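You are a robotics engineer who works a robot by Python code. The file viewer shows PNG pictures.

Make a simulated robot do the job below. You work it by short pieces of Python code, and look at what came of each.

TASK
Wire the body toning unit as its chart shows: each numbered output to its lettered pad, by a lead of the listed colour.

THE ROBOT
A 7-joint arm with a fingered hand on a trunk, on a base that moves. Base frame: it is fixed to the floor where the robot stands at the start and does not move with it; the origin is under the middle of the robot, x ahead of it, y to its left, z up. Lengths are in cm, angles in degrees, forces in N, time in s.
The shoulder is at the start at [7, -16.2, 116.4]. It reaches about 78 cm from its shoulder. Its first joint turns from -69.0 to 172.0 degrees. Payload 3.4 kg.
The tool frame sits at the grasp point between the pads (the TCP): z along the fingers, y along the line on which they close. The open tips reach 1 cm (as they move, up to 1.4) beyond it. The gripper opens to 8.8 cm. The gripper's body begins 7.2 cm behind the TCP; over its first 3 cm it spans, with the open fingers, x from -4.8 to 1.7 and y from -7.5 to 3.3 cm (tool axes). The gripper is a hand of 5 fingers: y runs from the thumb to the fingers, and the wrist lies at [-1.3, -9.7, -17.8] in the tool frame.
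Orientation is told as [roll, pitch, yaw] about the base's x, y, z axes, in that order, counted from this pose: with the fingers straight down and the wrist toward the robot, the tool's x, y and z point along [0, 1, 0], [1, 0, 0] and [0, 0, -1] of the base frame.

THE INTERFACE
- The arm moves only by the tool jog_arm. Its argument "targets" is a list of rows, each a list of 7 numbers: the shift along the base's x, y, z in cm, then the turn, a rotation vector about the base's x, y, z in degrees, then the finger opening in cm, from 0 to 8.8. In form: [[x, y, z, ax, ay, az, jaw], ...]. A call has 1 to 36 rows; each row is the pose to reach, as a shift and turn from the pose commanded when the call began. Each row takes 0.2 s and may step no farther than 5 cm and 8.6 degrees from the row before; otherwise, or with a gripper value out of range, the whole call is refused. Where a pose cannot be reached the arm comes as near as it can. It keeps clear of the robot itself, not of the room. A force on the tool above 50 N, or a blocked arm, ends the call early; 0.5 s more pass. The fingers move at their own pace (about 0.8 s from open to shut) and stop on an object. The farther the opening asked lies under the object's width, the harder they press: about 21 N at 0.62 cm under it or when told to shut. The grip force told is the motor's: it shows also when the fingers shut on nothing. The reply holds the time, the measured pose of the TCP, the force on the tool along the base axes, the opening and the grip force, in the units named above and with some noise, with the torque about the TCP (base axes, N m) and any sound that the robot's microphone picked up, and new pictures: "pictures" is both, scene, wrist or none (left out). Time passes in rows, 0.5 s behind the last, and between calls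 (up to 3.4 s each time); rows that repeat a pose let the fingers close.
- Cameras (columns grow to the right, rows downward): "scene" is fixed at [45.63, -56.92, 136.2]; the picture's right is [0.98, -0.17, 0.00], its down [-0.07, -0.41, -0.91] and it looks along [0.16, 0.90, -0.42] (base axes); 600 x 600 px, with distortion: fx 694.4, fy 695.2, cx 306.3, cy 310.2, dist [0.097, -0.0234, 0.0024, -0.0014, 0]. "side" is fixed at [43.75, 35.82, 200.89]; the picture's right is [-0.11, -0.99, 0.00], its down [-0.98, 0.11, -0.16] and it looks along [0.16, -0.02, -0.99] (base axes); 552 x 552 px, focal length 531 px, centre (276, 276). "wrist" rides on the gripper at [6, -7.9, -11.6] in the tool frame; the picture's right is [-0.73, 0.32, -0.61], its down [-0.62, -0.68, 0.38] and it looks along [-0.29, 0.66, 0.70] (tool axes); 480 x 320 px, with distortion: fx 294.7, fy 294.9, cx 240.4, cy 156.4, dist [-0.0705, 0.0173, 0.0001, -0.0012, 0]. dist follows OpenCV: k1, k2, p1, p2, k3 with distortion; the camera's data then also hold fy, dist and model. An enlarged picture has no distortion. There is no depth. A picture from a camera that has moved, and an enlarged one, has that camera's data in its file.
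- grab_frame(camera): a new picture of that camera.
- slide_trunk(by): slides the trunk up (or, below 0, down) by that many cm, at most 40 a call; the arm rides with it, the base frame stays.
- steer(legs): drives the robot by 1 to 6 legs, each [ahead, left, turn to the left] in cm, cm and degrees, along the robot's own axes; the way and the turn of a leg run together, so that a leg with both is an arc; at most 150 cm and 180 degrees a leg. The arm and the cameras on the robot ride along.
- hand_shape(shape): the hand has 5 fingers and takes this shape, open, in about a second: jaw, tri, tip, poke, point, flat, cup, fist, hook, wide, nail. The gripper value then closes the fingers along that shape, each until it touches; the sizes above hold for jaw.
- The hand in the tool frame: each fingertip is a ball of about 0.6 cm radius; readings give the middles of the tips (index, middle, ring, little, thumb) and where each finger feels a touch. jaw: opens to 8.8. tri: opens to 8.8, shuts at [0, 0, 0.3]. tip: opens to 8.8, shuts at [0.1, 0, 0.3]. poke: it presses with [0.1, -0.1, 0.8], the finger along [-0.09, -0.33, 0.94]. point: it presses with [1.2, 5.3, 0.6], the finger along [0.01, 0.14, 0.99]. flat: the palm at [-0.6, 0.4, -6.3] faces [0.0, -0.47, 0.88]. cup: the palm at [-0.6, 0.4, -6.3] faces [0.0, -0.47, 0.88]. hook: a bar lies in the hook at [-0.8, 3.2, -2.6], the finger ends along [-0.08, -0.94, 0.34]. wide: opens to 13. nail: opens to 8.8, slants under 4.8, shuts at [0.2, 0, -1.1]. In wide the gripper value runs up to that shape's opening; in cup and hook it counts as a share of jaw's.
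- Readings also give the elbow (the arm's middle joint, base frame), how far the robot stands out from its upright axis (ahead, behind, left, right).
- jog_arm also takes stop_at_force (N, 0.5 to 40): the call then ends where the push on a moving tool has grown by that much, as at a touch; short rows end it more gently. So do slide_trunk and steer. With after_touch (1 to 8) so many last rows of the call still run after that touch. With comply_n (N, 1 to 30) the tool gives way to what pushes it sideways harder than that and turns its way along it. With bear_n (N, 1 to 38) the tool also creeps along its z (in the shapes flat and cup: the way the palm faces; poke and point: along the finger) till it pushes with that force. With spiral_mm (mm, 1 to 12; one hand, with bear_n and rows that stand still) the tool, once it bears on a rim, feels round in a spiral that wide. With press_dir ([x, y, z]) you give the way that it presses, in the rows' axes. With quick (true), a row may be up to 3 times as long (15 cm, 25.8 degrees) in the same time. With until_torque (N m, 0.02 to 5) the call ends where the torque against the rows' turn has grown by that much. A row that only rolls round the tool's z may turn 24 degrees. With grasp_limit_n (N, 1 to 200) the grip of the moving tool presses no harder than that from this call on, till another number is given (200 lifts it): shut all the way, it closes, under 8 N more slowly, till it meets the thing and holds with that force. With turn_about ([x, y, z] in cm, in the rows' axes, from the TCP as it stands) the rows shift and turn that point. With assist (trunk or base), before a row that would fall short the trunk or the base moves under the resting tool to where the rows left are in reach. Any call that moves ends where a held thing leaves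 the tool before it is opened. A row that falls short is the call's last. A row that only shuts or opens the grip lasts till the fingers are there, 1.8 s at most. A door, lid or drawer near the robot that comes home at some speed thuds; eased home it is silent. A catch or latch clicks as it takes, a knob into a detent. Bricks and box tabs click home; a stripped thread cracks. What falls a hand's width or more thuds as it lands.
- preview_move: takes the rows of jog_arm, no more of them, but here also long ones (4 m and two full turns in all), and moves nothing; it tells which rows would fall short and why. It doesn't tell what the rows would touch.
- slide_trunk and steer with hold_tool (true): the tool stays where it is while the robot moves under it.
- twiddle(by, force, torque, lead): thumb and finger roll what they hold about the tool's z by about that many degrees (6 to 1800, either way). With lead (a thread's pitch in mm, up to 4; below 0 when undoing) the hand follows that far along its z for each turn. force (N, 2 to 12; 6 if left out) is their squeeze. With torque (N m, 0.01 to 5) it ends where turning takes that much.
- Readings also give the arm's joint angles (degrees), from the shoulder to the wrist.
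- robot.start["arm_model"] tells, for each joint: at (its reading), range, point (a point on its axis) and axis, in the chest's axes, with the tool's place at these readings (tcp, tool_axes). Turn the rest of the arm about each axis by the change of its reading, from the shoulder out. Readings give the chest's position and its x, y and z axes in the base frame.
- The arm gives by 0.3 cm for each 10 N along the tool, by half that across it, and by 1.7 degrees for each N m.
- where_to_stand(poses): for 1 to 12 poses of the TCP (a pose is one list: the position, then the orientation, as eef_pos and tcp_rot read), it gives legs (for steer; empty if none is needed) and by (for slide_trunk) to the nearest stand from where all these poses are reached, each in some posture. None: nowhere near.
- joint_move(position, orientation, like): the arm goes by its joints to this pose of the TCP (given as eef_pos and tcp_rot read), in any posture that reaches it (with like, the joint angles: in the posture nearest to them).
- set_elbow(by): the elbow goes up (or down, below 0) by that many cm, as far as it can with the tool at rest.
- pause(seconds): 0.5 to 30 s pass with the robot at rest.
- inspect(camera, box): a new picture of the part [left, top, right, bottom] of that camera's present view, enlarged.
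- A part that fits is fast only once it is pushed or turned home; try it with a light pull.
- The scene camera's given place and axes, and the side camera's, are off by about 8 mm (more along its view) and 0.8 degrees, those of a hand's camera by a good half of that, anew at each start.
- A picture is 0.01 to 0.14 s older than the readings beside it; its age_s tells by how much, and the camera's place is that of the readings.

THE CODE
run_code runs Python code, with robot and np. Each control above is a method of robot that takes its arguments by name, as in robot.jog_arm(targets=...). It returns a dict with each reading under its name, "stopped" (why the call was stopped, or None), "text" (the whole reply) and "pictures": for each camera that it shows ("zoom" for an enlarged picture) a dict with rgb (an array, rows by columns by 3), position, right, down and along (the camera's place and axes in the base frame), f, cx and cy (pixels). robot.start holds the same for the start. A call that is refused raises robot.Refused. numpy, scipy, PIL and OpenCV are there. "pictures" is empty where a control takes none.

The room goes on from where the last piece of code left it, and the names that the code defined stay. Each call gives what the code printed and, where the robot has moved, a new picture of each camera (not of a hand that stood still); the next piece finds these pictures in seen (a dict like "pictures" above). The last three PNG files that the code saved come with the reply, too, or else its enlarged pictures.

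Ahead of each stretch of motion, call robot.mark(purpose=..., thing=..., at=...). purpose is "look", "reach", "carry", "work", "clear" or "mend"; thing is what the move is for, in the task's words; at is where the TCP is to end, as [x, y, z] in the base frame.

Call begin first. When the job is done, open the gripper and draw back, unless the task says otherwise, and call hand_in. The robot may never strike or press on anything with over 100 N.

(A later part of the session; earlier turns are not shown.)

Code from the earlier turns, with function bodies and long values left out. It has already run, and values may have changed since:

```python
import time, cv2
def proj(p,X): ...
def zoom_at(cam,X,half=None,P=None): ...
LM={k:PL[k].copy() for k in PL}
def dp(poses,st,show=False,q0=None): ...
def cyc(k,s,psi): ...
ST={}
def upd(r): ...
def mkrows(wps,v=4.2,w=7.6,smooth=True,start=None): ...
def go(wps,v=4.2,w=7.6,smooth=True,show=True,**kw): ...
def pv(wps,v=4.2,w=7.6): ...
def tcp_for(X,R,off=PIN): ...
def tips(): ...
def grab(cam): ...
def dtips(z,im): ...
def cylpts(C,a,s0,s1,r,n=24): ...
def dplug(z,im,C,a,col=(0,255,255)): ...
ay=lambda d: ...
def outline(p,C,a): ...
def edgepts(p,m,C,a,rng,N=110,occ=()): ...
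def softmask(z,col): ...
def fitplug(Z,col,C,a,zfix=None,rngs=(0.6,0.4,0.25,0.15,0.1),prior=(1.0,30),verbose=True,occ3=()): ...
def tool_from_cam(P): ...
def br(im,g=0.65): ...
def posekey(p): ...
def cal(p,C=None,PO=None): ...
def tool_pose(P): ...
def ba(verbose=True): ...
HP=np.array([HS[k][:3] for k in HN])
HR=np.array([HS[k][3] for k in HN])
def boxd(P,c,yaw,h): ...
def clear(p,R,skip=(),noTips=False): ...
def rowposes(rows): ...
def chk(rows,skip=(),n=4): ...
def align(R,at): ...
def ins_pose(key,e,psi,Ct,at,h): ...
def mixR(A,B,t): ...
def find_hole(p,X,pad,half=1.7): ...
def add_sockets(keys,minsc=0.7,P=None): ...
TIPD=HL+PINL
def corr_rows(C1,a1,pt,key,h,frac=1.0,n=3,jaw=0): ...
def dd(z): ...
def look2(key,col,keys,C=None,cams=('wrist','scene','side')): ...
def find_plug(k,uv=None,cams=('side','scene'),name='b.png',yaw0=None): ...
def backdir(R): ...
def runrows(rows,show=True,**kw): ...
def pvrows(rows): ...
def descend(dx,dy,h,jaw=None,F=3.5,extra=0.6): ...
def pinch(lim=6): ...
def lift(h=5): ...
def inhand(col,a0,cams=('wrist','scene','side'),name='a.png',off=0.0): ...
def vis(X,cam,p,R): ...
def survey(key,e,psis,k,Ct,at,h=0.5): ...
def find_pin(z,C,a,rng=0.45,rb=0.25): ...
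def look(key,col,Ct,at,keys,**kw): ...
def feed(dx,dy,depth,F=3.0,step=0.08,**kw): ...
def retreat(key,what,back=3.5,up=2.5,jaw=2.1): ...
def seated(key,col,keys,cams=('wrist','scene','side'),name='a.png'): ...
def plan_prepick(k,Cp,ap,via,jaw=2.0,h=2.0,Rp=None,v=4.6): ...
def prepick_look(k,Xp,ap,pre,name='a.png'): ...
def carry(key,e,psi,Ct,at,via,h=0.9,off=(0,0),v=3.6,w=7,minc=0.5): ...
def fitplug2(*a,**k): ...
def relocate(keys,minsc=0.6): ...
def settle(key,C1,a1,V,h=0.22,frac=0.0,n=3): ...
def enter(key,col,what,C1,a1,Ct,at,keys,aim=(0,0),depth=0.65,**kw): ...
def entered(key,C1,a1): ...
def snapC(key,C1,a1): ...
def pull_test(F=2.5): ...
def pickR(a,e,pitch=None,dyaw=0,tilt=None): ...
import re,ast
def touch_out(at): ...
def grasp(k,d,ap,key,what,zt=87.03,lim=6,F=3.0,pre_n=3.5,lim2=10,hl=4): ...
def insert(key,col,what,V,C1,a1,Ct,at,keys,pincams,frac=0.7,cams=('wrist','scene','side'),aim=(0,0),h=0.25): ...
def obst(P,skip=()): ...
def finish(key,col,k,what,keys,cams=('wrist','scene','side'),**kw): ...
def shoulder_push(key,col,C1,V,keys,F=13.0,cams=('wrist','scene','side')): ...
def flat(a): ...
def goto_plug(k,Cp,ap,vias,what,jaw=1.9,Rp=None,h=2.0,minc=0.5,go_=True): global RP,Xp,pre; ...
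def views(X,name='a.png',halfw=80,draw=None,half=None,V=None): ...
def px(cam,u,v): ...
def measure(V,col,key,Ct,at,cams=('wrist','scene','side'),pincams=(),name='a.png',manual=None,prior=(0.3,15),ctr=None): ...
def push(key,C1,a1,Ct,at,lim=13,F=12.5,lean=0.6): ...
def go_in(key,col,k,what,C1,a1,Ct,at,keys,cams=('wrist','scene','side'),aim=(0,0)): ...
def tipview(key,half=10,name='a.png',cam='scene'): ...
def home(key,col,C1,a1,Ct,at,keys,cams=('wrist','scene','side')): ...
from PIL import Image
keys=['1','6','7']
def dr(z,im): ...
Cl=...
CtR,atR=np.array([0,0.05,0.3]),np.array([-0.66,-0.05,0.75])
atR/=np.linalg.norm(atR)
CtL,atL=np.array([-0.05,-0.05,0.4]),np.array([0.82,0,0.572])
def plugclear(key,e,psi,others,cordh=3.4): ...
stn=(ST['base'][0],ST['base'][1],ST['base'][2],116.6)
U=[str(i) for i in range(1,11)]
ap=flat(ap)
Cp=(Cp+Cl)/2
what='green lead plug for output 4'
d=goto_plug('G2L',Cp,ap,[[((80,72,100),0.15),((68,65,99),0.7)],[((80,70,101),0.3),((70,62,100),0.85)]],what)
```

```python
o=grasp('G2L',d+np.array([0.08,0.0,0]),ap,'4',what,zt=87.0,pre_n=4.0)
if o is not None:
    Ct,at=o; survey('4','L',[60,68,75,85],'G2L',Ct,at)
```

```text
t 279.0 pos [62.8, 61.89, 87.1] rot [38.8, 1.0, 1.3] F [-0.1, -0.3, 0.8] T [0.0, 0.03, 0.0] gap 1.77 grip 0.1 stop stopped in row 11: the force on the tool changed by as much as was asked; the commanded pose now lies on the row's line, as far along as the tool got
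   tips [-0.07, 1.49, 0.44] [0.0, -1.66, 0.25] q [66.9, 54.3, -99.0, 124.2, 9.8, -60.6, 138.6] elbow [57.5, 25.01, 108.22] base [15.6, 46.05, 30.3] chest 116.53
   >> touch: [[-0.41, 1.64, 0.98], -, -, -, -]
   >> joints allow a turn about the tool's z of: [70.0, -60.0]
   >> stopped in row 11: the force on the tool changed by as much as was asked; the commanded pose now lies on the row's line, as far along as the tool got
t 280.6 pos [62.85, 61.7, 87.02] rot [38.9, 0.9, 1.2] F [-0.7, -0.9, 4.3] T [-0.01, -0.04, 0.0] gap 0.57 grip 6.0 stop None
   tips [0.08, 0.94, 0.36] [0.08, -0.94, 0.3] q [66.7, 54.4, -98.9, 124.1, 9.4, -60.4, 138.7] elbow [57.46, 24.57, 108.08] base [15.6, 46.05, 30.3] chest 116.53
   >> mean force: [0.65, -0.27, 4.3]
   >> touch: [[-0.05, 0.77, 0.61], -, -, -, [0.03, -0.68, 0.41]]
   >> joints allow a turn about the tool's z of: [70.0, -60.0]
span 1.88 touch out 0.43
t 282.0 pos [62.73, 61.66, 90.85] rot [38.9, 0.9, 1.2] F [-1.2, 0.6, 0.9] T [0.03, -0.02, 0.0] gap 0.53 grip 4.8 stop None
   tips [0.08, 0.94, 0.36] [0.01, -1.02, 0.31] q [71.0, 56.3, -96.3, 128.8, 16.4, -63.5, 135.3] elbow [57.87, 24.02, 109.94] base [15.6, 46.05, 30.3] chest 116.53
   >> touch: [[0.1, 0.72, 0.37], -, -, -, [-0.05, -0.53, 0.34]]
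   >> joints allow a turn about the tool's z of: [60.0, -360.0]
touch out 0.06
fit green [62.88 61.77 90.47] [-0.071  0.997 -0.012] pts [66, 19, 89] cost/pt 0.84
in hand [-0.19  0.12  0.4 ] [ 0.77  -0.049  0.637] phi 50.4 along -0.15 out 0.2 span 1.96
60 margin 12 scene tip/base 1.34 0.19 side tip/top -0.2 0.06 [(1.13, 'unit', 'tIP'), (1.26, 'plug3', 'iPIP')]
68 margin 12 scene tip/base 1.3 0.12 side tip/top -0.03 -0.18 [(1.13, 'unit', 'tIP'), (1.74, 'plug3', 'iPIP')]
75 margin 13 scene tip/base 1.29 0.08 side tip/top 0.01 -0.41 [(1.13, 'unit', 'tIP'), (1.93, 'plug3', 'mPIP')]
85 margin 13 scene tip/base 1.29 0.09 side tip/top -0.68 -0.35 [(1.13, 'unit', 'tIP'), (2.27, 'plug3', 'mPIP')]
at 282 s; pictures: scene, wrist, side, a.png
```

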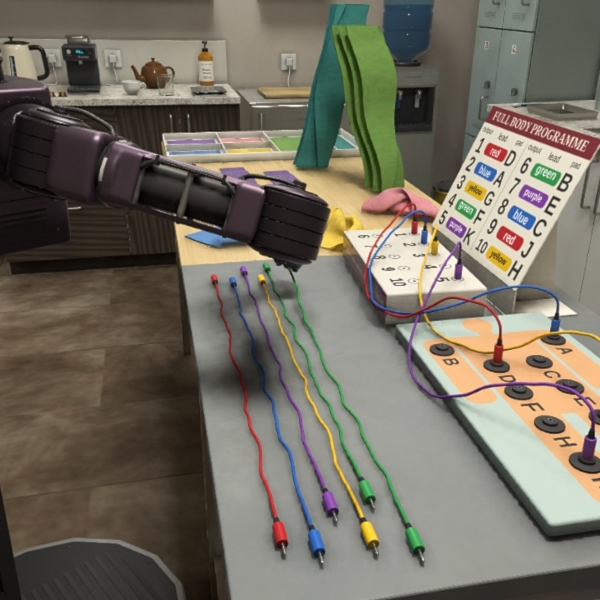

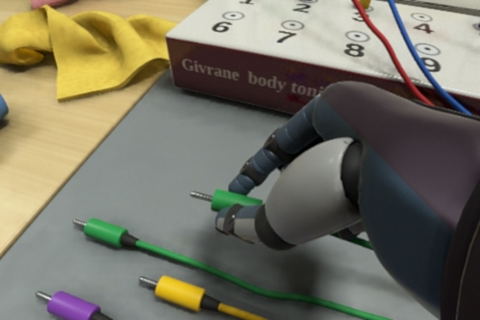

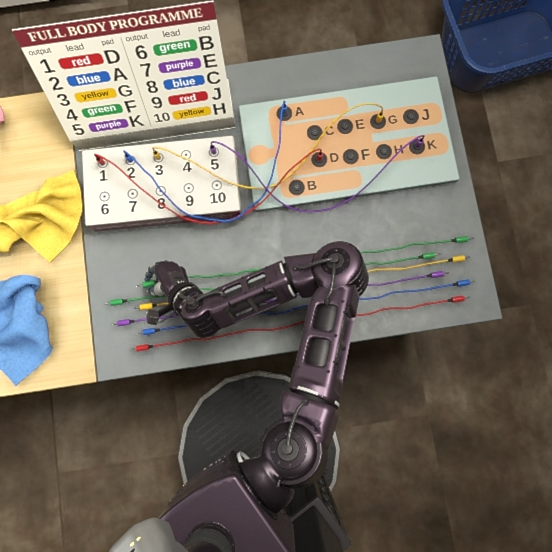

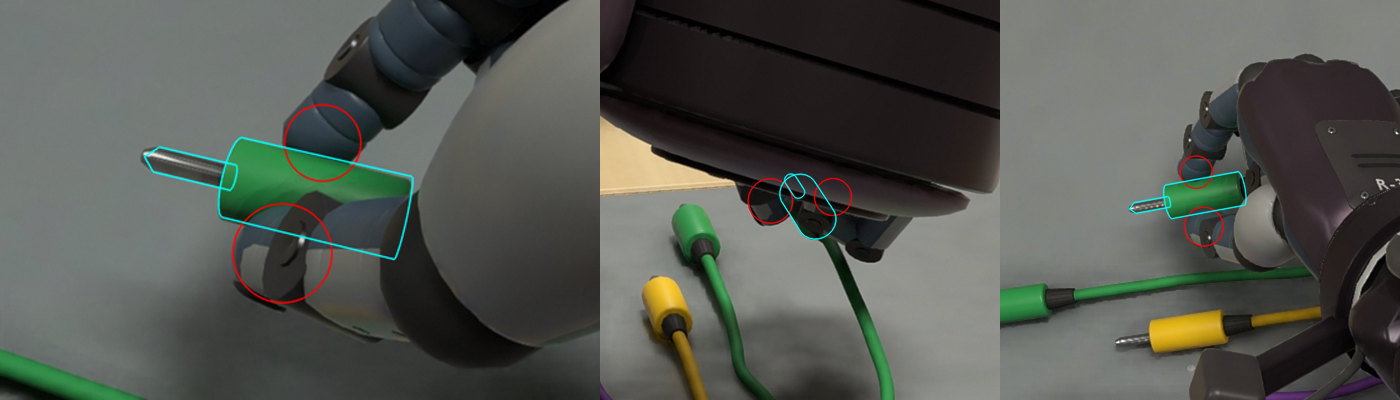

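```python
keys=['4','9','10','8']
if carry('4','L',70,Ct,at,[((64.5,59,97),0.12),((76,54,103.5),0.6),((85,52.2,103.5),0.92)],h=0.9):
    V,C1,a1,Ct,at=look('4','green',Ct,at,keys,pincams=('scene','wrist'))
```

```text
clearance [(2.34, 'plug3', 'iPIP', 18), (2.67, 'unit', 'tTip', 18), (3.37, 'plug5', 'tTip', 18), (6.32, 'chart', 'iTip', 18)]
19 rows ok
t 286.5 pos [89.44, 51.49, 95.91] rot [-50.4, -3.0, 69.8] F [-0.8, 0.2, 0.1] T [-0.02, 0.02, -0.03] gap 0.7 grip 4.8 stop None
   tips [0.08, 0.94, 0.36] [-0.03, -1.01, 0.17] q [92.6, 52.9, -112.7, 84.5, 24.8, -33.5, 22.9] elbow [59.48, 26.46, 116.74] base [15.6, 46.05, 30.3] chest 116.75
   >> touch: [[0.23, 0.65, 0.37], -, -, -, [-0.03, -0.6, 0.29]]
   >> joints allow a turn about the tool's z of: [70.0, -20.0]
4 0.62 [0.08 0.05]; 9 0.71 [0.07 0.06]; 
wrist offset [ 0.04 -0.03  0.07  0.   -0.02  0.01] cost 0.4
fit pts [64, 64, 35] cost 9.3 wrist shift [ 0.   -0.02 -0.02] tip sd [0.055 0.041 0.018]
fit pts [65, 63, 29] cost 15.3 wrist shift [ 0.   -0.01 -0.02] tip sd [0.018 0.025 0.018]
in hand [-0.17  0.03  0.31] [ 0.833 -0.002  0.553] phi 56.4 along/out -0.14 0.14 
   tilt 6.6 TIP-hole [-0.09  0.31  0.84] centre-hole [0.12 0.09 3.52] {'scene': 4.85, 'wrist': 4.18}
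at 287 s; pictures: scene, wrist, side, a.png
```

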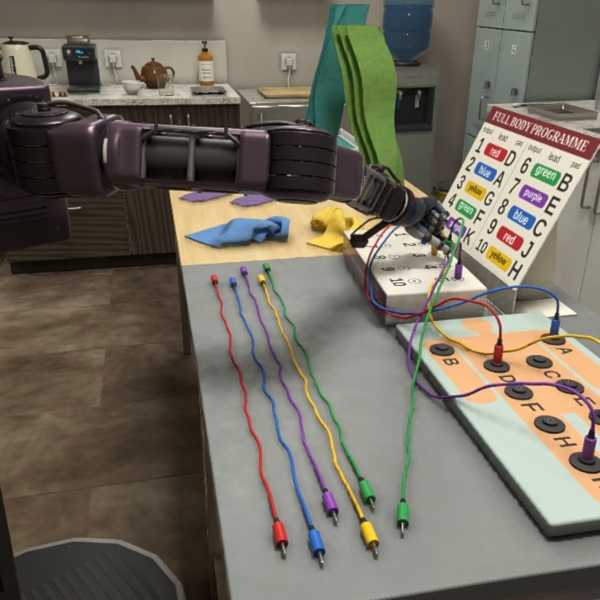

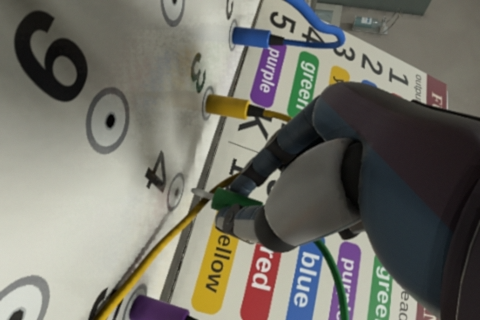

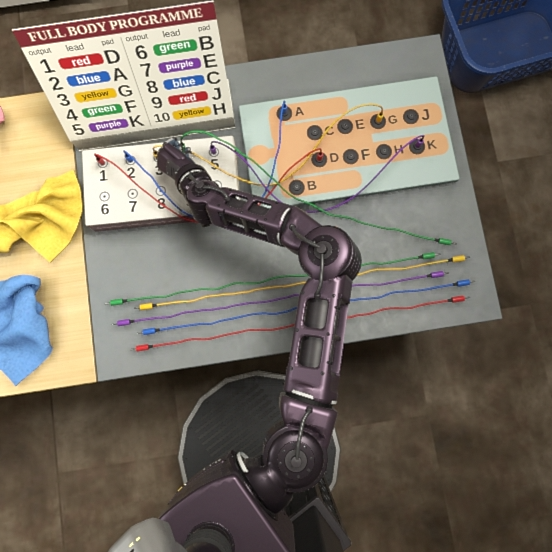

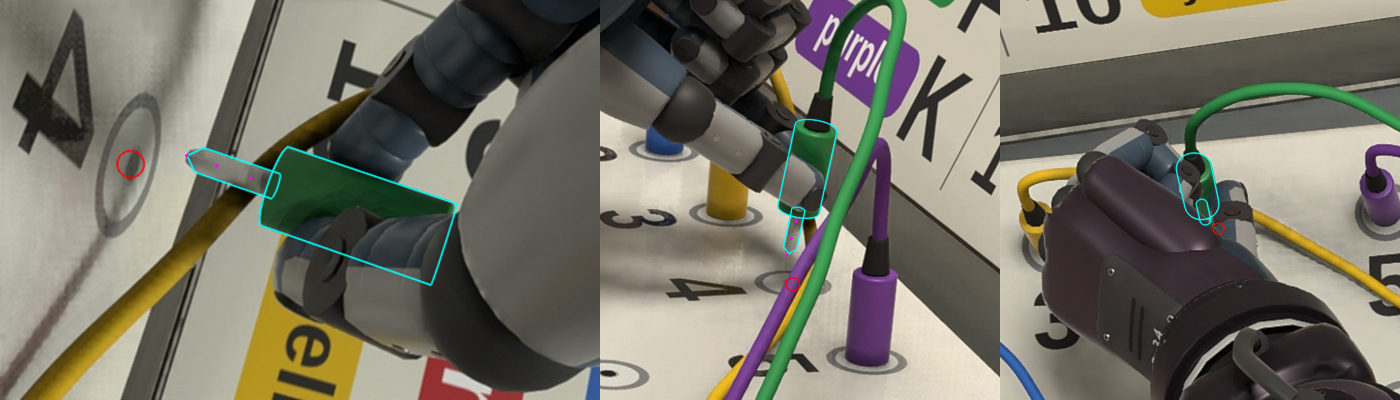

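```python
S=LM['S4']
Z={c:zoom_at(c,S+[0,0,1.6],half=h,P=cal(grab(c))) for c,h in (('wrist',70),('scene',22),('side',26))}
ims=[cv2.resize(br(Z['wrist']['rgb'],0.7),(720,480)),cv2.resize(br(Z['scene']['rgb'],0.7),(480,480)),cv2.resize(br(Z['side']['rgb'],0.7),(480,480))]
top=np.hstack(ims[:2]);bot=np.zeros_like(top);bot[:,:480]=ims[2]
Image.fromarray(np.vstack([top,bot])).save('a.png')
for c in Z:print(c,Z[c]['rgb'].shape,cal(Z[c])['position'])
```

```text
wrist (320, 480, 3) [74.52582055 47.91826268 98.34514874]
scene (600, 600, 3) [ 45.61516916 -56.92663182 135.68795266]
side (552, 552, 3) [ 43.83467696  35.9903133  200.89416785]
at 287 s; pictures: a.png
```

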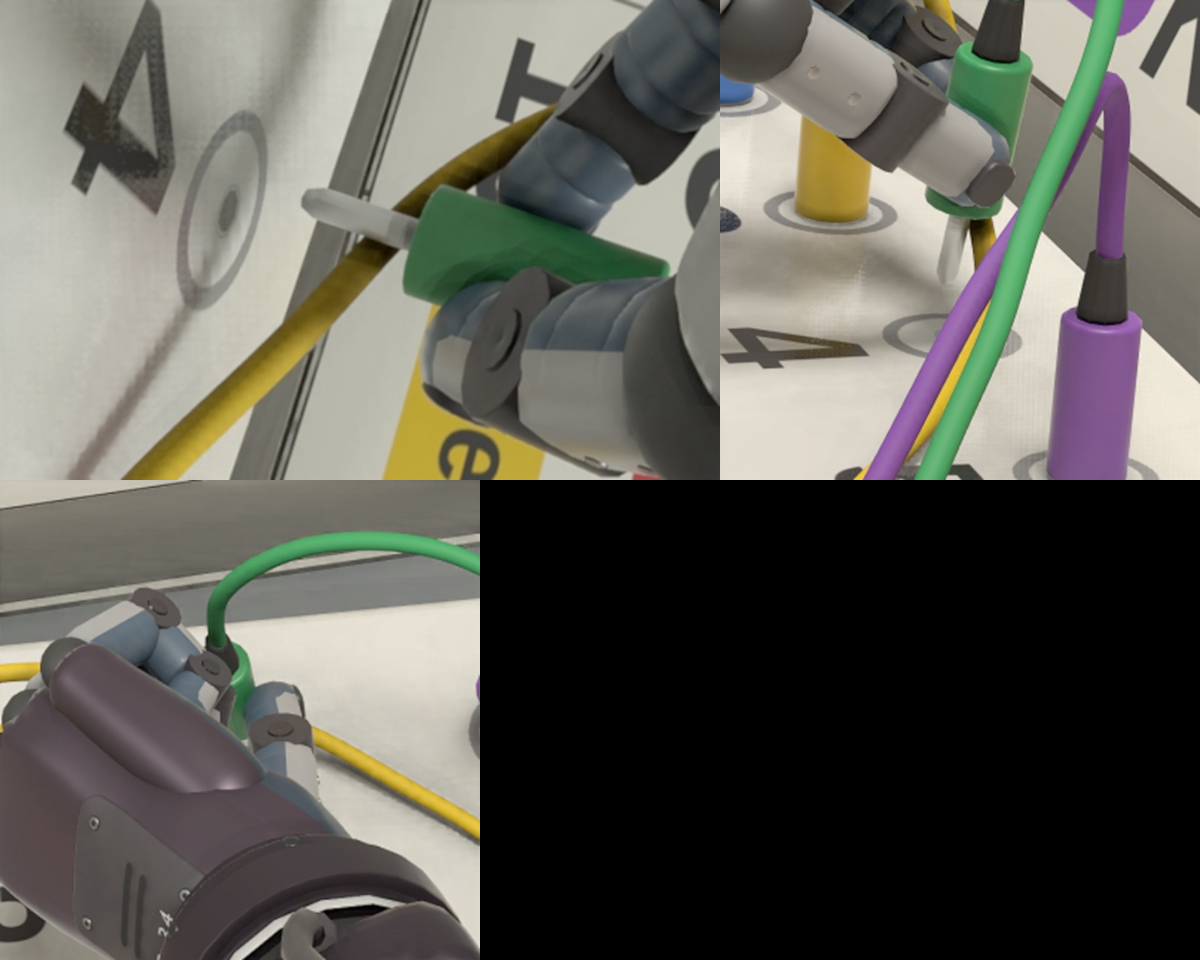

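```python
robot.mark(purpose='mend',thing='yellow cord caught behind the green plug at output 4',at=(ST['p']+[0,0,5.5]).round(1).tolist())
runrows([[0,0,z,0,0,0,0] for z in (0.8,2.0,3.3,4.6,5.5)])
X=ST['p']+ST['R']@(Ct+at*2.0)
_=views(X,name='a.png')
```

```text
t 288.1 pos [89.39, 51.42, 101.43] rot [-50.4, -3.0, 69.8] F [0.1, 0.7, -0.8] T [-0.02, 0.0, 0.0] gap 0.7 grip 4.6 stop None
   tips [0.08, 0.94, 0.36] [-0.03, -1.01, 0.17] q [103.8, 53.6, -117.7, 87.3, 36.3, -35.1, 15.6] elbow [58.74, 25.66, 119.9] base [15.6, 46.05, 30.3] chest 116.46
   >> touch: [[0.1, 0.67, 0.35], -, -, -, [-0.06, -0.66, 0.27]]
   >> joints allow a turn about the tool's z of: [70.0, -20.0]
at 289 s; pictures: scene, wrist, side, a.png
```

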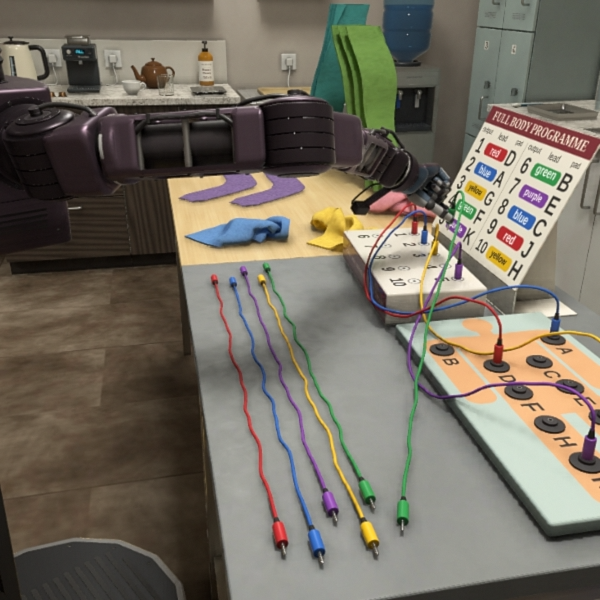

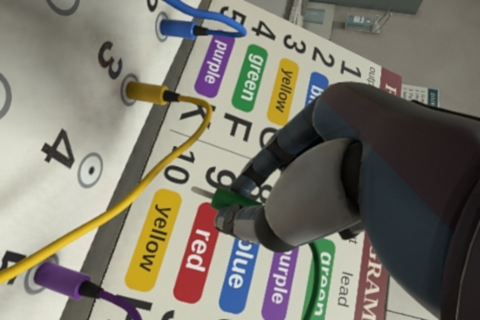

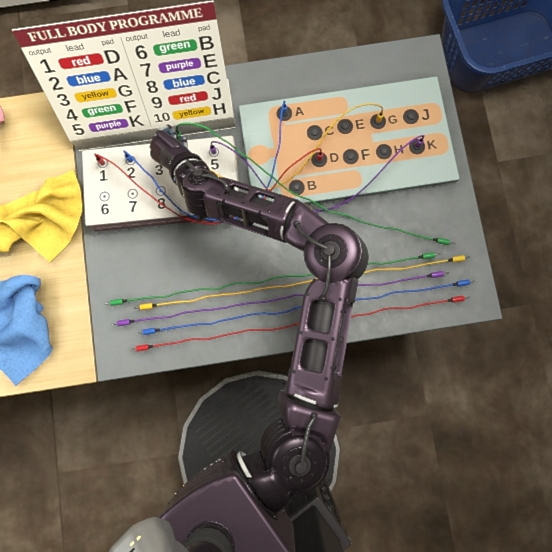

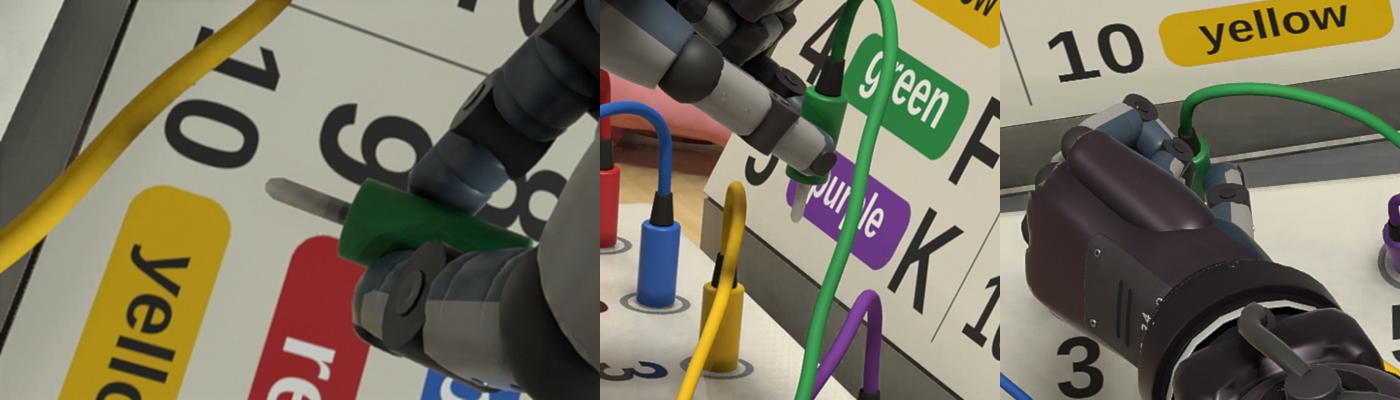

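```python
HUE={'red':(0,9),'yellow':(21,8),'green':(68,16),'blue':(108,9),'purple':(138,12)}
def cmask(z,col):
    h=cv2.cvtColor(np.ascontiguousarray(z['rgb']),cv2.COLOR_RGB2HSV).astype(int);c,w=HUE[col];dh=np.abs((h[...,0]-c+90)%180-90)
    return (dh<=w)&(h[...,1]>(150 if col in('yellow','red') else 95))&(h[...,2]>45)
def hull(Zs,col,lo,hi,step=0.2):
    G=np.stack(np.meshgrid(*[np.arange(l,h,step) for l,h in zip(lo,hi)],indexing='ij'),-1).reshape(-1,3)
    for z in Zs:
        m=cmask(z,col);u=proj(cal(z),G).round().astype(int);ok=(u[:,0]>=0)&(u[:,0]<m.shape[1])&(u[:,1]>=0)&(u[:,1]<m.shape[0])
        G=G[ok][m[u[ok,1],u[ok,0]]]
    return G
from scipy.cluster.hierarchy import fclusterdata
def byy(G,S,ys,w=0.25):
    for y in ys:
        g=G[np.abs(G[:,1]-S[1]-y)<w]-S
        if len(g)<2:continue
        lab=fclusterdata(g[:,[0,2]],0.45,'distance')
        print('  dy',y,[(g[lab==l][:,[0,2]].mean(0).round(1).tolist(),int((lab==l).sum())) for l in np.unique(lab)])
S=LM['S4']
Zw=grab('wrist');Zs=zoom_at('scene',S+[0,0,3],half=50,P=cal(grab('scene')))
G=hull([Zw,Zs],'yellow',S+[-8,-6,0],S+[3,7,9],0.15)
byy(G,S,np.arange(-5,6.1,1))
print('tip',ST['p']+ST['R']@(Ct+at*TIPD)-S)
Image.fromarray(Zs['rgb']).save('a.png')
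```

```text
dy -5.0 [([-5.1, 3.3], 29), ([-4.0, 7.0], 15)]
  dy -4.0 [([-4.3, 3.7], 39), ([-3.7, 7.0], 100)]
  dy -3.0 [([-3.4, 4.0], 83), ([-3.3, 6.8], 85)]
  dy -2.0 [([-3.0, 4.6], 90), ([-2.9, 6.6], 95)]
  dy -1.0 [([-2.5, 4.8], 78), ([-2.5, 6.4], 129)]
  dy 0.0 [([-2.1, 5.0], 30)]
  dy 1.0 [([-1.8, 5.3], 29)]
  dy 2.0 [([-1.4, 5.7], 53), ([-6.3, 8.4], 1)]
  dy 3.0 [([-0.9, 6.0], 30)]
  dy 4.0 [([-0.6, 6.1], 27)]
  dy 5.0 [([-0.6, 1.8], 187), ([-0.2, 6.0], 23)]
  dy 6.0 [([0.0, 1.2], 429), ([0.2, 4.5], 134)]
tip [-0.21196774  0.19251862  6.46249883]
at 289 s; pictures: a.png
```

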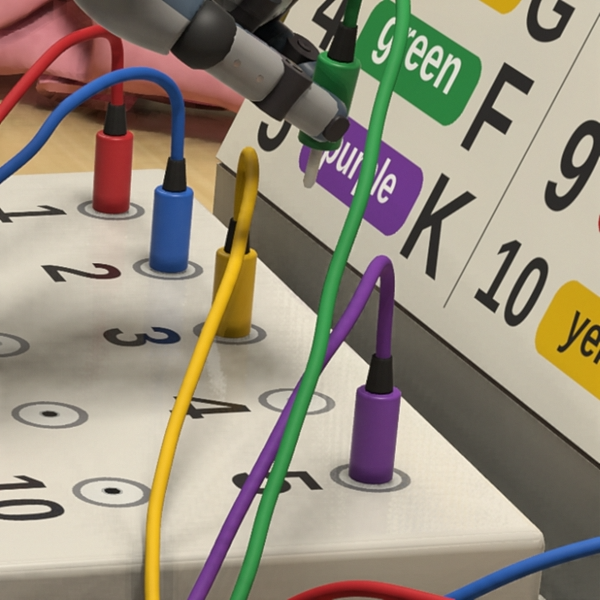

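```python
robot.mark(purpose='carry',thing=what,at=(S+[0,0,3.4]).round(1).tolist())
pt,Rt=ST['p'],ST['R'];C1=pt+Rt@Ct;a1=Rt@at
rows=np.array(corr_rows(C1,a1,pt,'4',0.5,frac=0.85,n=7));rows[:5,0]+=np.array([0.3,0.45,0.45,0.3,0.15])
runrows(list(rows)+[rows[-1]])
V,C1,a1,Ct,at=look('4','green',Ct,at,keys,pincams=('wrist',),prior=(0.15,3))
```

```text
t 291.1 pos [89.43, 51.58, 95.38] rot [-55.4, -0.4, 70.2] F [-0.5, -0.9, 0.1] T [0.05, 0.0, 0.01] gap 0.7 grip 5.0 stop None
   tips [0.08, 0.94, 0.36] [-0.03, -1.01, 0.17] q [92.1, 52.0, -113.5, 86.0, 18.9, -37.3, 24.2] elbow [59.36, 26.58, 115.91] base [15.6, 46.05, 30.3] chest 116.46
   >> touch: [[0.09, 0.68, 0.44], -, -, -, [-0.07, -0.61, 0.28]]
   >> joints allow a turn about the tool's z of: [70.0, -30.0]
4 0.29 [ 0.04 -0.08]; 9 0.72 [ 0.03 -0.08]; 
wrist offset [-0.03  0.07  0.    0.    0.    0.  ] cost 0.2
Traceback (most recent call last):
  File "code84", line 4, in measure
    C1,a1,sh=fitplug2(Z,col,Cs,as_,rngs=(0.25,0.15) if tight else (0.5,0.3,0.15),prior=prior)
             ~~~~~~~~^^^^^^^^^^^^^^^^^^^^^^^^^^^^^^^^^^^^^^^^^^^^^^^^^^^^^^^^^^^^^^^^^^^^^^^^
  File "code58", line 5, in fitplug2
    k.setdefault('sig_view',SV['s']);return _fp2(*a,**k)
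                                            ~~~~^^^^^^^^
  File "code50", line 21, in fitplug2
    C0=C=np.array(C,float);a0=a=np.array(a,float)/np.linalg.norm(a);cams=list(Z);Ps=[cal(Z[c]) for c in cams];Ms=[softmask(Z[c],col) for c in cams];sh=np.zeros(3)
                                                                                                                  ~~~~~~~~^^^^^^^^^^
  File "code22", line 20, in softmask
    m=cmask(z['rgb'],col,SMIN[col],30);m=cv2.morphologyEx(m,cv2.MORPH_CLOSE,np.ones((3,3),np.uint8))
TypeError: cmask() takes 2 positional arguments but 4 were given
at 291 s; pictures: scene, wrist, side, 1241_zoom.png, 1243_zoom.png, 1244_zoom.png
```

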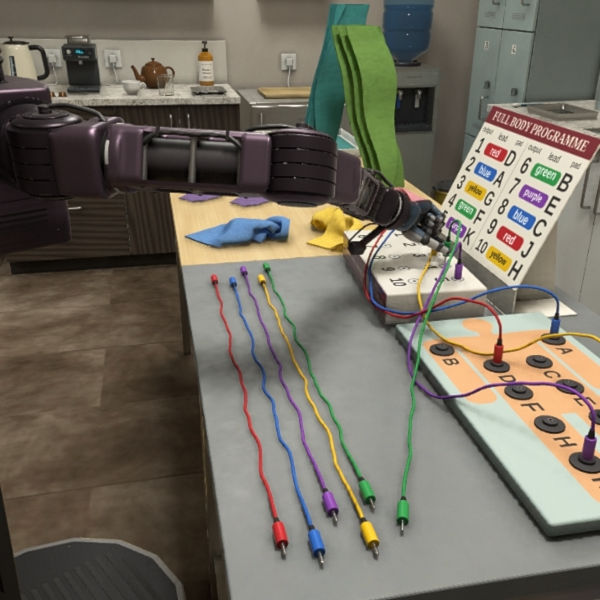

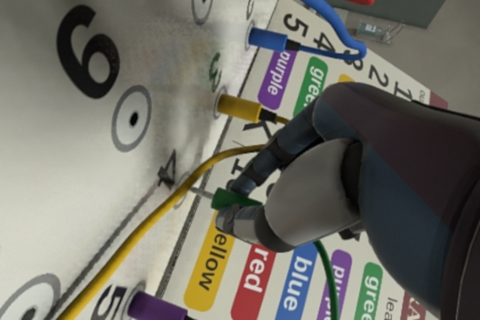

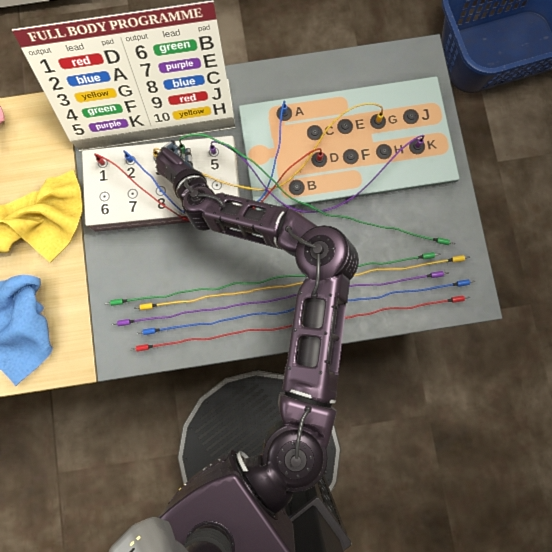

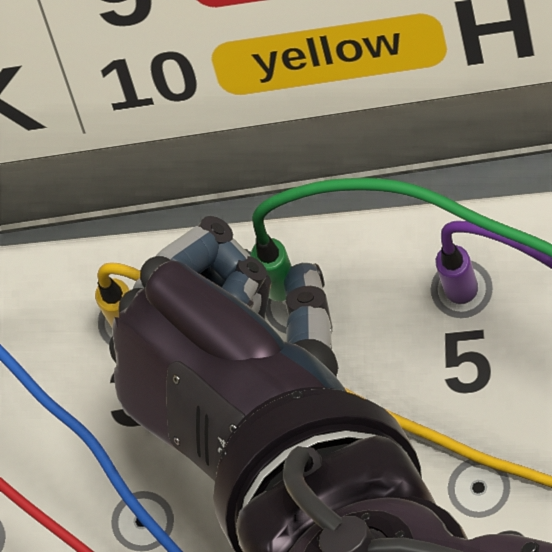

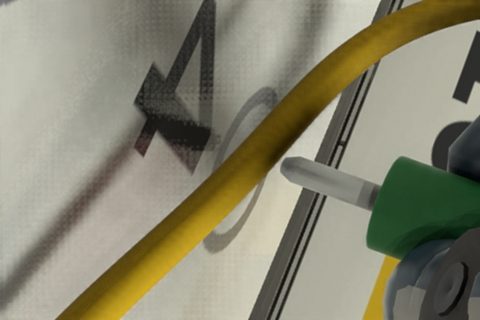

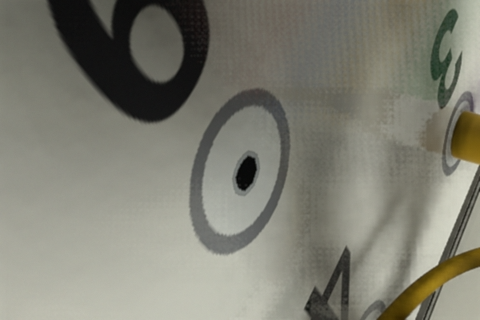

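```python
import linecache
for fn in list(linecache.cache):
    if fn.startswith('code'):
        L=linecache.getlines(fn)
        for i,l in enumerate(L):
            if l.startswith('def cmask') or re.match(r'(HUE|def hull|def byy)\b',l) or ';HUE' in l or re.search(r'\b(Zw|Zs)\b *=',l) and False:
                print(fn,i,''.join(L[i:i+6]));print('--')
Image.new('RGB',(8,8)).save('a.png')
```

```text
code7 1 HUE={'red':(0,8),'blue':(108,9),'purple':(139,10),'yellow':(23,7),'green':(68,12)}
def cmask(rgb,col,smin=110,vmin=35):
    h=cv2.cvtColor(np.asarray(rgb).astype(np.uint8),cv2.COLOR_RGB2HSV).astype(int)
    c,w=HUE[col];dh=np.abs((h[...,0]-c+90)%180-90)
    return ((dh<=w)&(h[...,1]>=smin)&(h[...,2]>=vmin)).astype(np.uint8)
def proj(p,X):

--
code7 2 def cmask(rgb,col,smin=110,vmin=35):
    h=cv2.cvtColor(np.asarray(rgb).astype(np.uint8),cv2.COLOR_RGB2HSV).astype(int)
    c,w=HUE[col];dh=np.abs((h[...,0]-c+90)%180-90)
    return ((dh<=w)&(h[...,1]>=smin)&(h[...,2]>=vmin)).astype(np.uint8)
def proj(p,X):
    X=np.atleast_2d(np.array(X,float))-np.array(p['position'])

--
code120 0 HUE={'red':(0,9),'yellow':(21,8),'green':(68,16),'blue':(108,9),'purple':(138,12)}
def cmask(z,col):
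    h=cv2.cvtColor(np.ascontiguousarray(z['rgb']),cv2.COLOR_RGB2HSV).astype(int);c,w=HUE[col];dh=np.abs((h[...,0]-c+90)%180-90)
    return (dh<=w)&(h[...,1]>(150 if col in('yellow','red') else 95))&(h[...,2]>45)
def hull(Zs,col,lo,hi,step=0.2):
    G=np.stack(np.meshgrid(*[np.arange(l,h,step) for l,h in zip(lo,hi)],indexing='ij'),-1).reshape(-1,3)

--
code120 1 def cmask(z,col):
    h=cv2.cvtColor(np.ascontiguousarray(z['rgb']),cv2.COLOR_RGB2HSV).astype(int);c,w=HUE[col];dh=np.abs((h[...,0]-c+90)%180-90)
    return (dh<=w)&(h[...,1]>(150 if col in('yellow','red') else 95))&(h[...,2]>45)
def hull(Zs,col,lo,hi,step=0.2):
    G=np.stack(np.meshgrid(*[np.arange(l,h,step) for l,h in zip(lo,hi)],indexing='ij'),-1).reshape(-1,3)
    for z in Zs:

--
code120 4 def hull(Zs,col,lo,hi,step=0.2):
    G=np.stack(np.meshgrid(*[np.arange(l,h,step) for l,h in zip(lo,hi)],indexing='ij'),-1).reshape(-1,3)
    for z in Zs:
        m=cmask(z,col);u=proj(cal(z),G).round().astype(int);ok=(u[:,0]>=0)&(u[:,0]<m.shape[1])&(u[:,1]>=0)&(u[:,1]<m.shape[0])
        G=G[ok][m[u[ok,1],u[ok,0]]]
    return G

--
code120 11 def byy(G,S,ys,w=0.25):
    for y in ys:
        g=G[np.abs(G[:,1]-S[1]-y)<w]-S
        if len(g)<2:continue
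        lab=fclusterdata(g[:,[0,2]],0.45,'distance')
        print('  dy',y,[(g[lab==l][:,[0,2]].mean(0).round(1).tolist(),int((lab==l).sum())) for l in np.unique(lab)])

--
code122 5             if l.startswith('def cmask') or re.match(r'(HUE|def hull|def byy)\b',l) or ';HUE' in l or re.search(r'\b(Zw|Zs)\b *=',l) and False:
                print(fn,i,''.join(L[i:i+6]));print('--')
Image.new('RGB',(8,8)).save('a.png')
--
at 291 s; pictures: a.png
```

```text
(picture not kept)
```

```python
HUE={'red':(0,8),'blue':(108,9),'purple':(139,10),'yellow':(23,7),'green':(68,12)}
def cmask(rgb,col,smin=110,vmin=35):
    h=cv2.cvtColor(np.asarray(rgb).astype(np.uint8),cv2.COLOR_RGB2HSV).astype(int)
    c,w=HUE[col];dh=np.abs((h[...,0]-c+90)%180-90)
    return ((dh<=w)&(h[...,1]>=smin)&(h[...,2]>=vmin)).astype(np.uint8)
def cordmask(z,col):
    h=cv2.cvtColor(np.ascontiguousarray(z['rgb']),cv2.COLOR_RGB2HSV).astype(int);c,w={'red':(0,9),'yellow':(21,8),'green':(68,16),'blue':(108,9),'purple':(138,12)}[col];dh=np.abs((h[...,0]-c+90)%180-90)
    return (dh<=w)&(h[...,1]>(150 if col in('yellow','red') else 95))&(h[...,2]>45)
def hull(Zs,col,lo,hi,step=0.2):
    G=np.stack(np.meshgrid(*[np.arange(l,h,step) for l,h in zip(lo,hi)],indexing='ij'),-1).reshape(-1,3)
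    for z in Zs:
        m=cordmask(z,col);u=proj(cal(z),G).round().astype(int);ok=(u[:,0]>=0)&(u[:,0]<m.shape[1])&(u[:,1]>=0)&(u[:,1]<m.shape[0])
        G=G[ok][m[u[ok,1],u[ok,0]]]
    return G
keys=['9','8','10']
V,C1,a1,Ct,at=look('4','green',Ct,at,keys,pincams=('wrist','scene'),prior=(0.15,3))
```

```text
9 0.71 [ 0.03 -0.08]; 
wrist offset [-0.03  0.07  0.    0.    0.    0.  ] cost 0.2
fit pts [64, 65, 51] cost 10.0 wrist shift [ 0.01 -0.03 -0.04] tip sd [0.052 0.041 0.02 ]
fit pts [64, 61, 40] cost 17.7 wrist shift [ 0.01 -0.01  0.01] tip sd [0.018 0.027 0.02 ]
in hand [-0.15  0.    0.28] [ 0.848 -0.003  0.529] phi 58.0 along/out -0.14 0.11 
   tilt 2.5 TIP-hole [-0.07  0.2   0.44] centre-hole [0.03 0.15 3.12] {'wrist': 3.7, 'scene': 4.91}
at 291 s; pictures: a.png
```

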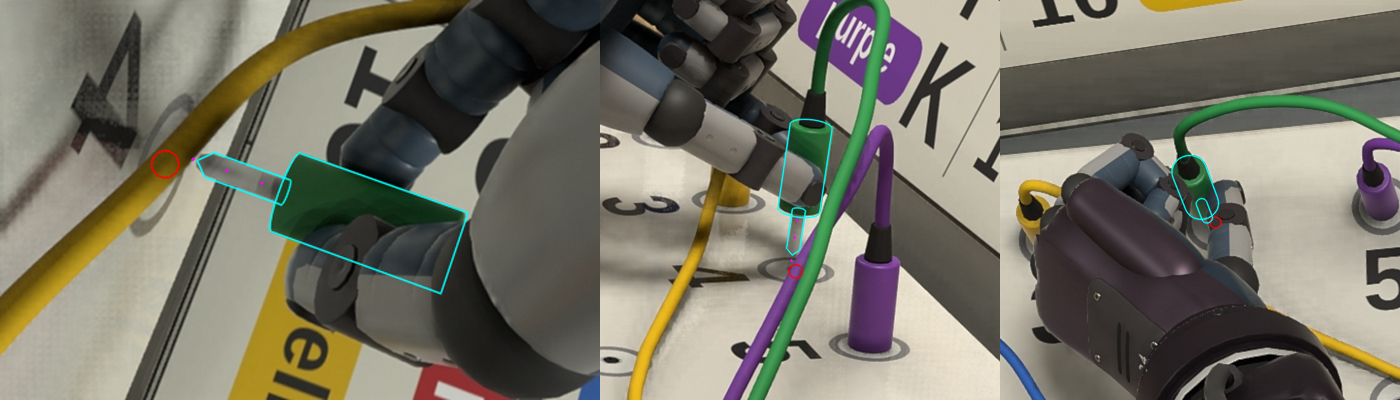

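```python
sn,(V,C1,a1,Ct,at)=go_in('4','green','G2',what,C1,a1,Ct,at,keys); print(sn)
```

```text
t 294.9 pos [89.55, 51.34, 94.45] rot [-55.4, -0.4, 70.2] F [-0.3, -0.1, -0.1] T [0.01, 0.01, -0.01] gap 0.59 grip 9.4 stop stopped in row 15: the force on the tool changed by as much as was asked; the commanded pose now lies on the row's line, as far along as the tool got
   tips [-0.03, 0.97, 0.38] [-0.04, -0.93, 0.25] q [90.4, 52.0, -112.8, 85.0, 17.3, -36.6, 25.0] elbow [59.66, 26.8, 115.77] base [15.6, 46.05, 30.3] chest 116.45
   >> touch: [[-0.03, 0.75, 0.42], -, -, -, [-0.07, -0.44, 0.29]]
   >> joints allow a turn about the tool's z of: [150.0, -30.0]
   >> stopped in row 15: the force on the tool changed by as much as was asked; the commanded pose now lies on the row's line, as far along as the tool got
9 0.65 [-0.06  0.01]; 
wrist offset [-0.01 -0.04 -0.05 -0.    0.   -0.  ] cost 0.1
fit pts [63, 53, 51] cost 8.1 wrist shift [ 0.01 -0.03  0.01] tip sd [0.045 0.044 0.025]
in hand [-0.25  0.09  0.35] [0.848 0.013 0.53 ] phi 58.0 along/out -0.16 0.15 
   tilt 2.8 TIP-hole [ 0.12  0.04 -0.41] centre-hole [ 0.22 -0.05  2.28] {}
lean [-0.09  0.03] depth 1.85
t 297.9 pos [89.27, 51.51, 93.71] rot [-55.5, -0.6, 70.4] F [-1.2, 0.5, 5.3] T [0.07, -0.05, -0.02] gap 0.46 grip 13.0 stop stopped in row 12: the force on the tool changed by as much as was asked; the commanded pose now lies on the row's line, as far along as the tool got
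   tips [0.18, 0.96, 0.34] [-0.29, -0.92, 0.13] q [88.3, 51.8, -111.5, 84.5, 15.1, -36.5, 26.3] elbow [59.44, 26.96, 115.15] base [15.6, 46.04, 30.3] chest 116.39
   >> touch: [[0.18, 0.75, 0.46], -, -, -, [-0.28, -0.47, 0.18]]
   >> joints allow a turn about the tool's z of: [150.0, -30.0]
   >> stopped in row 12: the force on the tool changed by as much as was asked; the commanded pose now lies on the row's line, as far along as the tool got
SNAP False
9 0.45 [ 0.1  -0.06]; 
no landmarks
fit pts [59, 54, 51] cost 14.5 wrist shift [ 0.   -0.01 -0.02] tip sd [0.046 0.051 0.027]
in hand [-0.52  0.12  0.17] [ 0.808 -0.043  0.588] phi 53.9 along/out -0.42 0.22 
   tilt 2.5 TIP-hole [ 0.11 -0.04 -0.9 ] centre-hole [0.06 0.07 1.79] {}
False
at 298 s; pictures: scene, wrist, side, b.png, c.png
```

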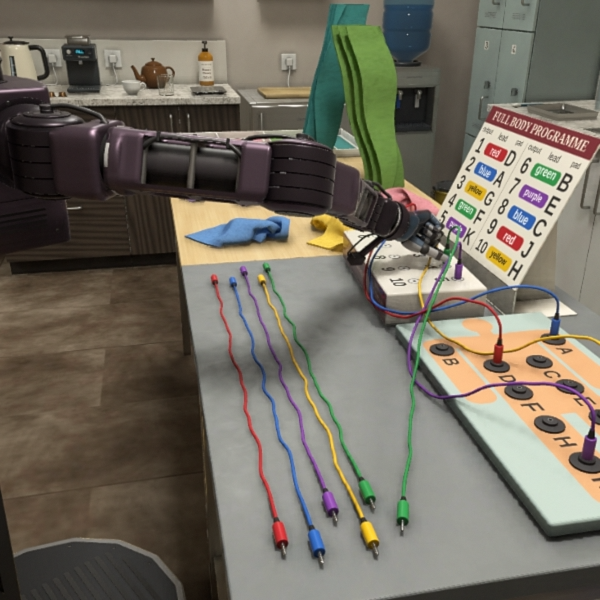

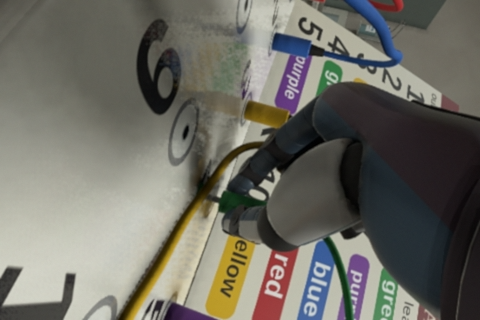

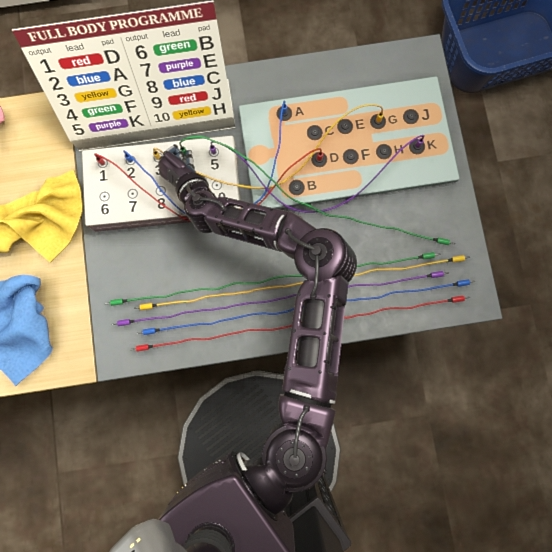

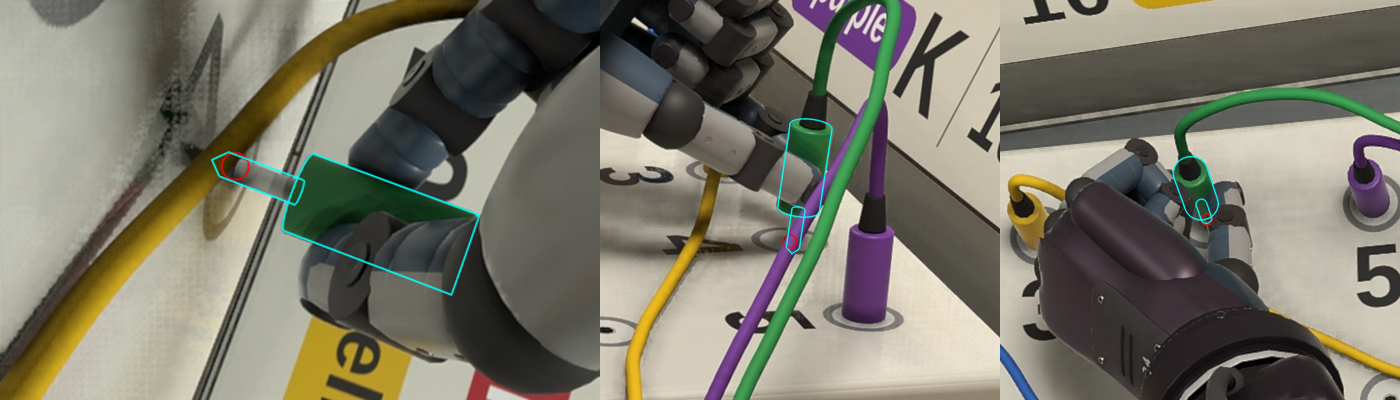

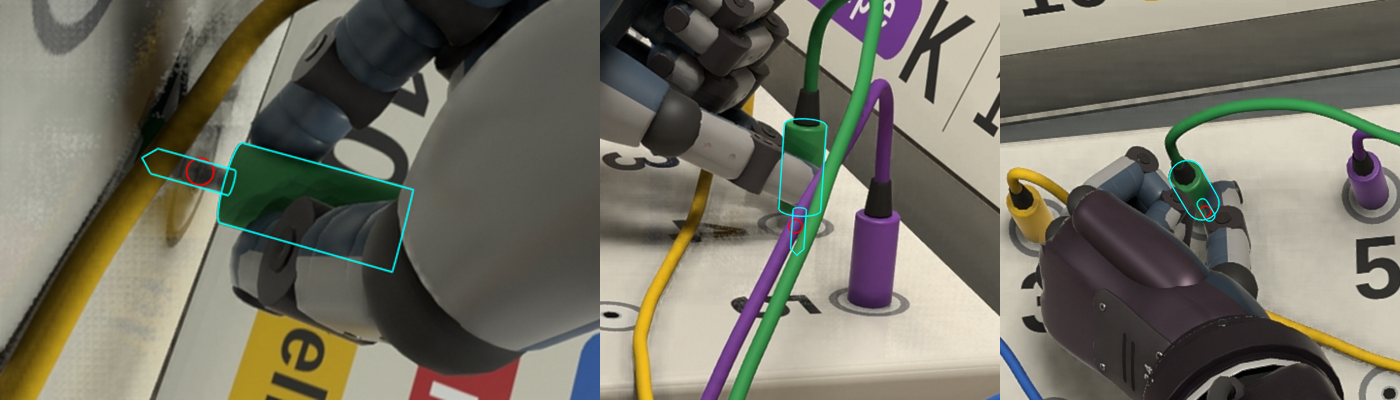

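```python
robot.mark(purpose='work',thing='green lead plug in output 4',at=(LM['S4']+[0,0,3.4]).round(1).tolist())
V,C1,a1,Ct,at=shoulder_push('4','green',C1,V,keys,F=14)
```

```text
regrip [0.23 0.06 3.08]
t 300.7 pos [89.59, 51.39, 96.52] rot [-55.4, -0.5, 70.3] F [0.4, 0.2, 1.1] T [0.01, -0.04, 0.05] gap 0.02 grip 5.5 stop None
   tips [0.16, 0.59, 0.39] [0.07, -0.83, 0.32] q [92.9, 52.6, -112.4, 86.0, 21.3, -37.2, 21.2] elbow [59.37, 26.23, 116.34] base [15.6, 46.05, 30.3] chest 116.49
   >> mean force: [-0.05, 0.12, 0.83]
   >> touch: [[0.19, 0.35, 0.39], -, -, -, [0.14, -0.34, 0.35]]
   >> joints allow a turn about the tool's z of: [70.0, -30.0]
9 0.78 [0.04 0.03]; 
wrist offset [ 0.03 -0.01  0.03  0.   -0.   -0.  ] cost 0.1
fit pts [87, 71, 16] cost 12.9 wrist shift [ 0.02  0.05 -0.04] tip sd [0.052 0.051 0.028]
in hand [ 1.93 -0.05  1.56] [ 0.84  -0.017  0.542] phi 57.2 along/out 2.17 0.03 
   tilt 1.8 TIP-hole [-0.01 -0.11 -0.8 ] centre-hole [ 0.08 -0.11  1.89] {}
t 303.9 pos [89.48, 51.58, 95.36] rot [-55.9, -1.0, 70.3] F [-0.1, 1.8, 13.4] T [0.07, -0.07, -0.03] gap 0.02 grip 7.0 stop None
   tips [0.14, 0.67, 0.39] [-0.39, -0.68, 0.2] q [89.9, 52.3, -110.9, 85.0, 17.7, -36.7, 23.5] elbow [59.32, 26.82, 115.58] base [15.6, 46.05, 30.3] chest 116.46
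   >> touch: [[0.23, 0.38, 0.48], -, -, -, [-0.39, -0.28, 0.16]]
   >> joints allow a turn about the tool's z of: [150.0, -30.0]
   >> heard: snap
9 0.75 [-0.01 -0.05]; 10 0.08 [-0.38  0.52]; 
wrist offset [-0.03  0.03 -0.02  0.    0.    0.  ] cost 0.1
fit pts [93, 63, 8] cost 13.6 wrist shift [ 0.04  0.02 -0.05] tip sd [0.052 0.052 0.028]
in hand [ 1.37 -0.01  1.38] [ 0.849 -0.048  0.527] phi 58.2 along/out 1.84 0.13 
   tilt 2.9 TIP-hole [-0.03 -0.07 -1.32] centre-hole [ 0.1  -0.02  1.36] {}
at 304 s; pictures: scene, wrist, side, a.png, b.png
```

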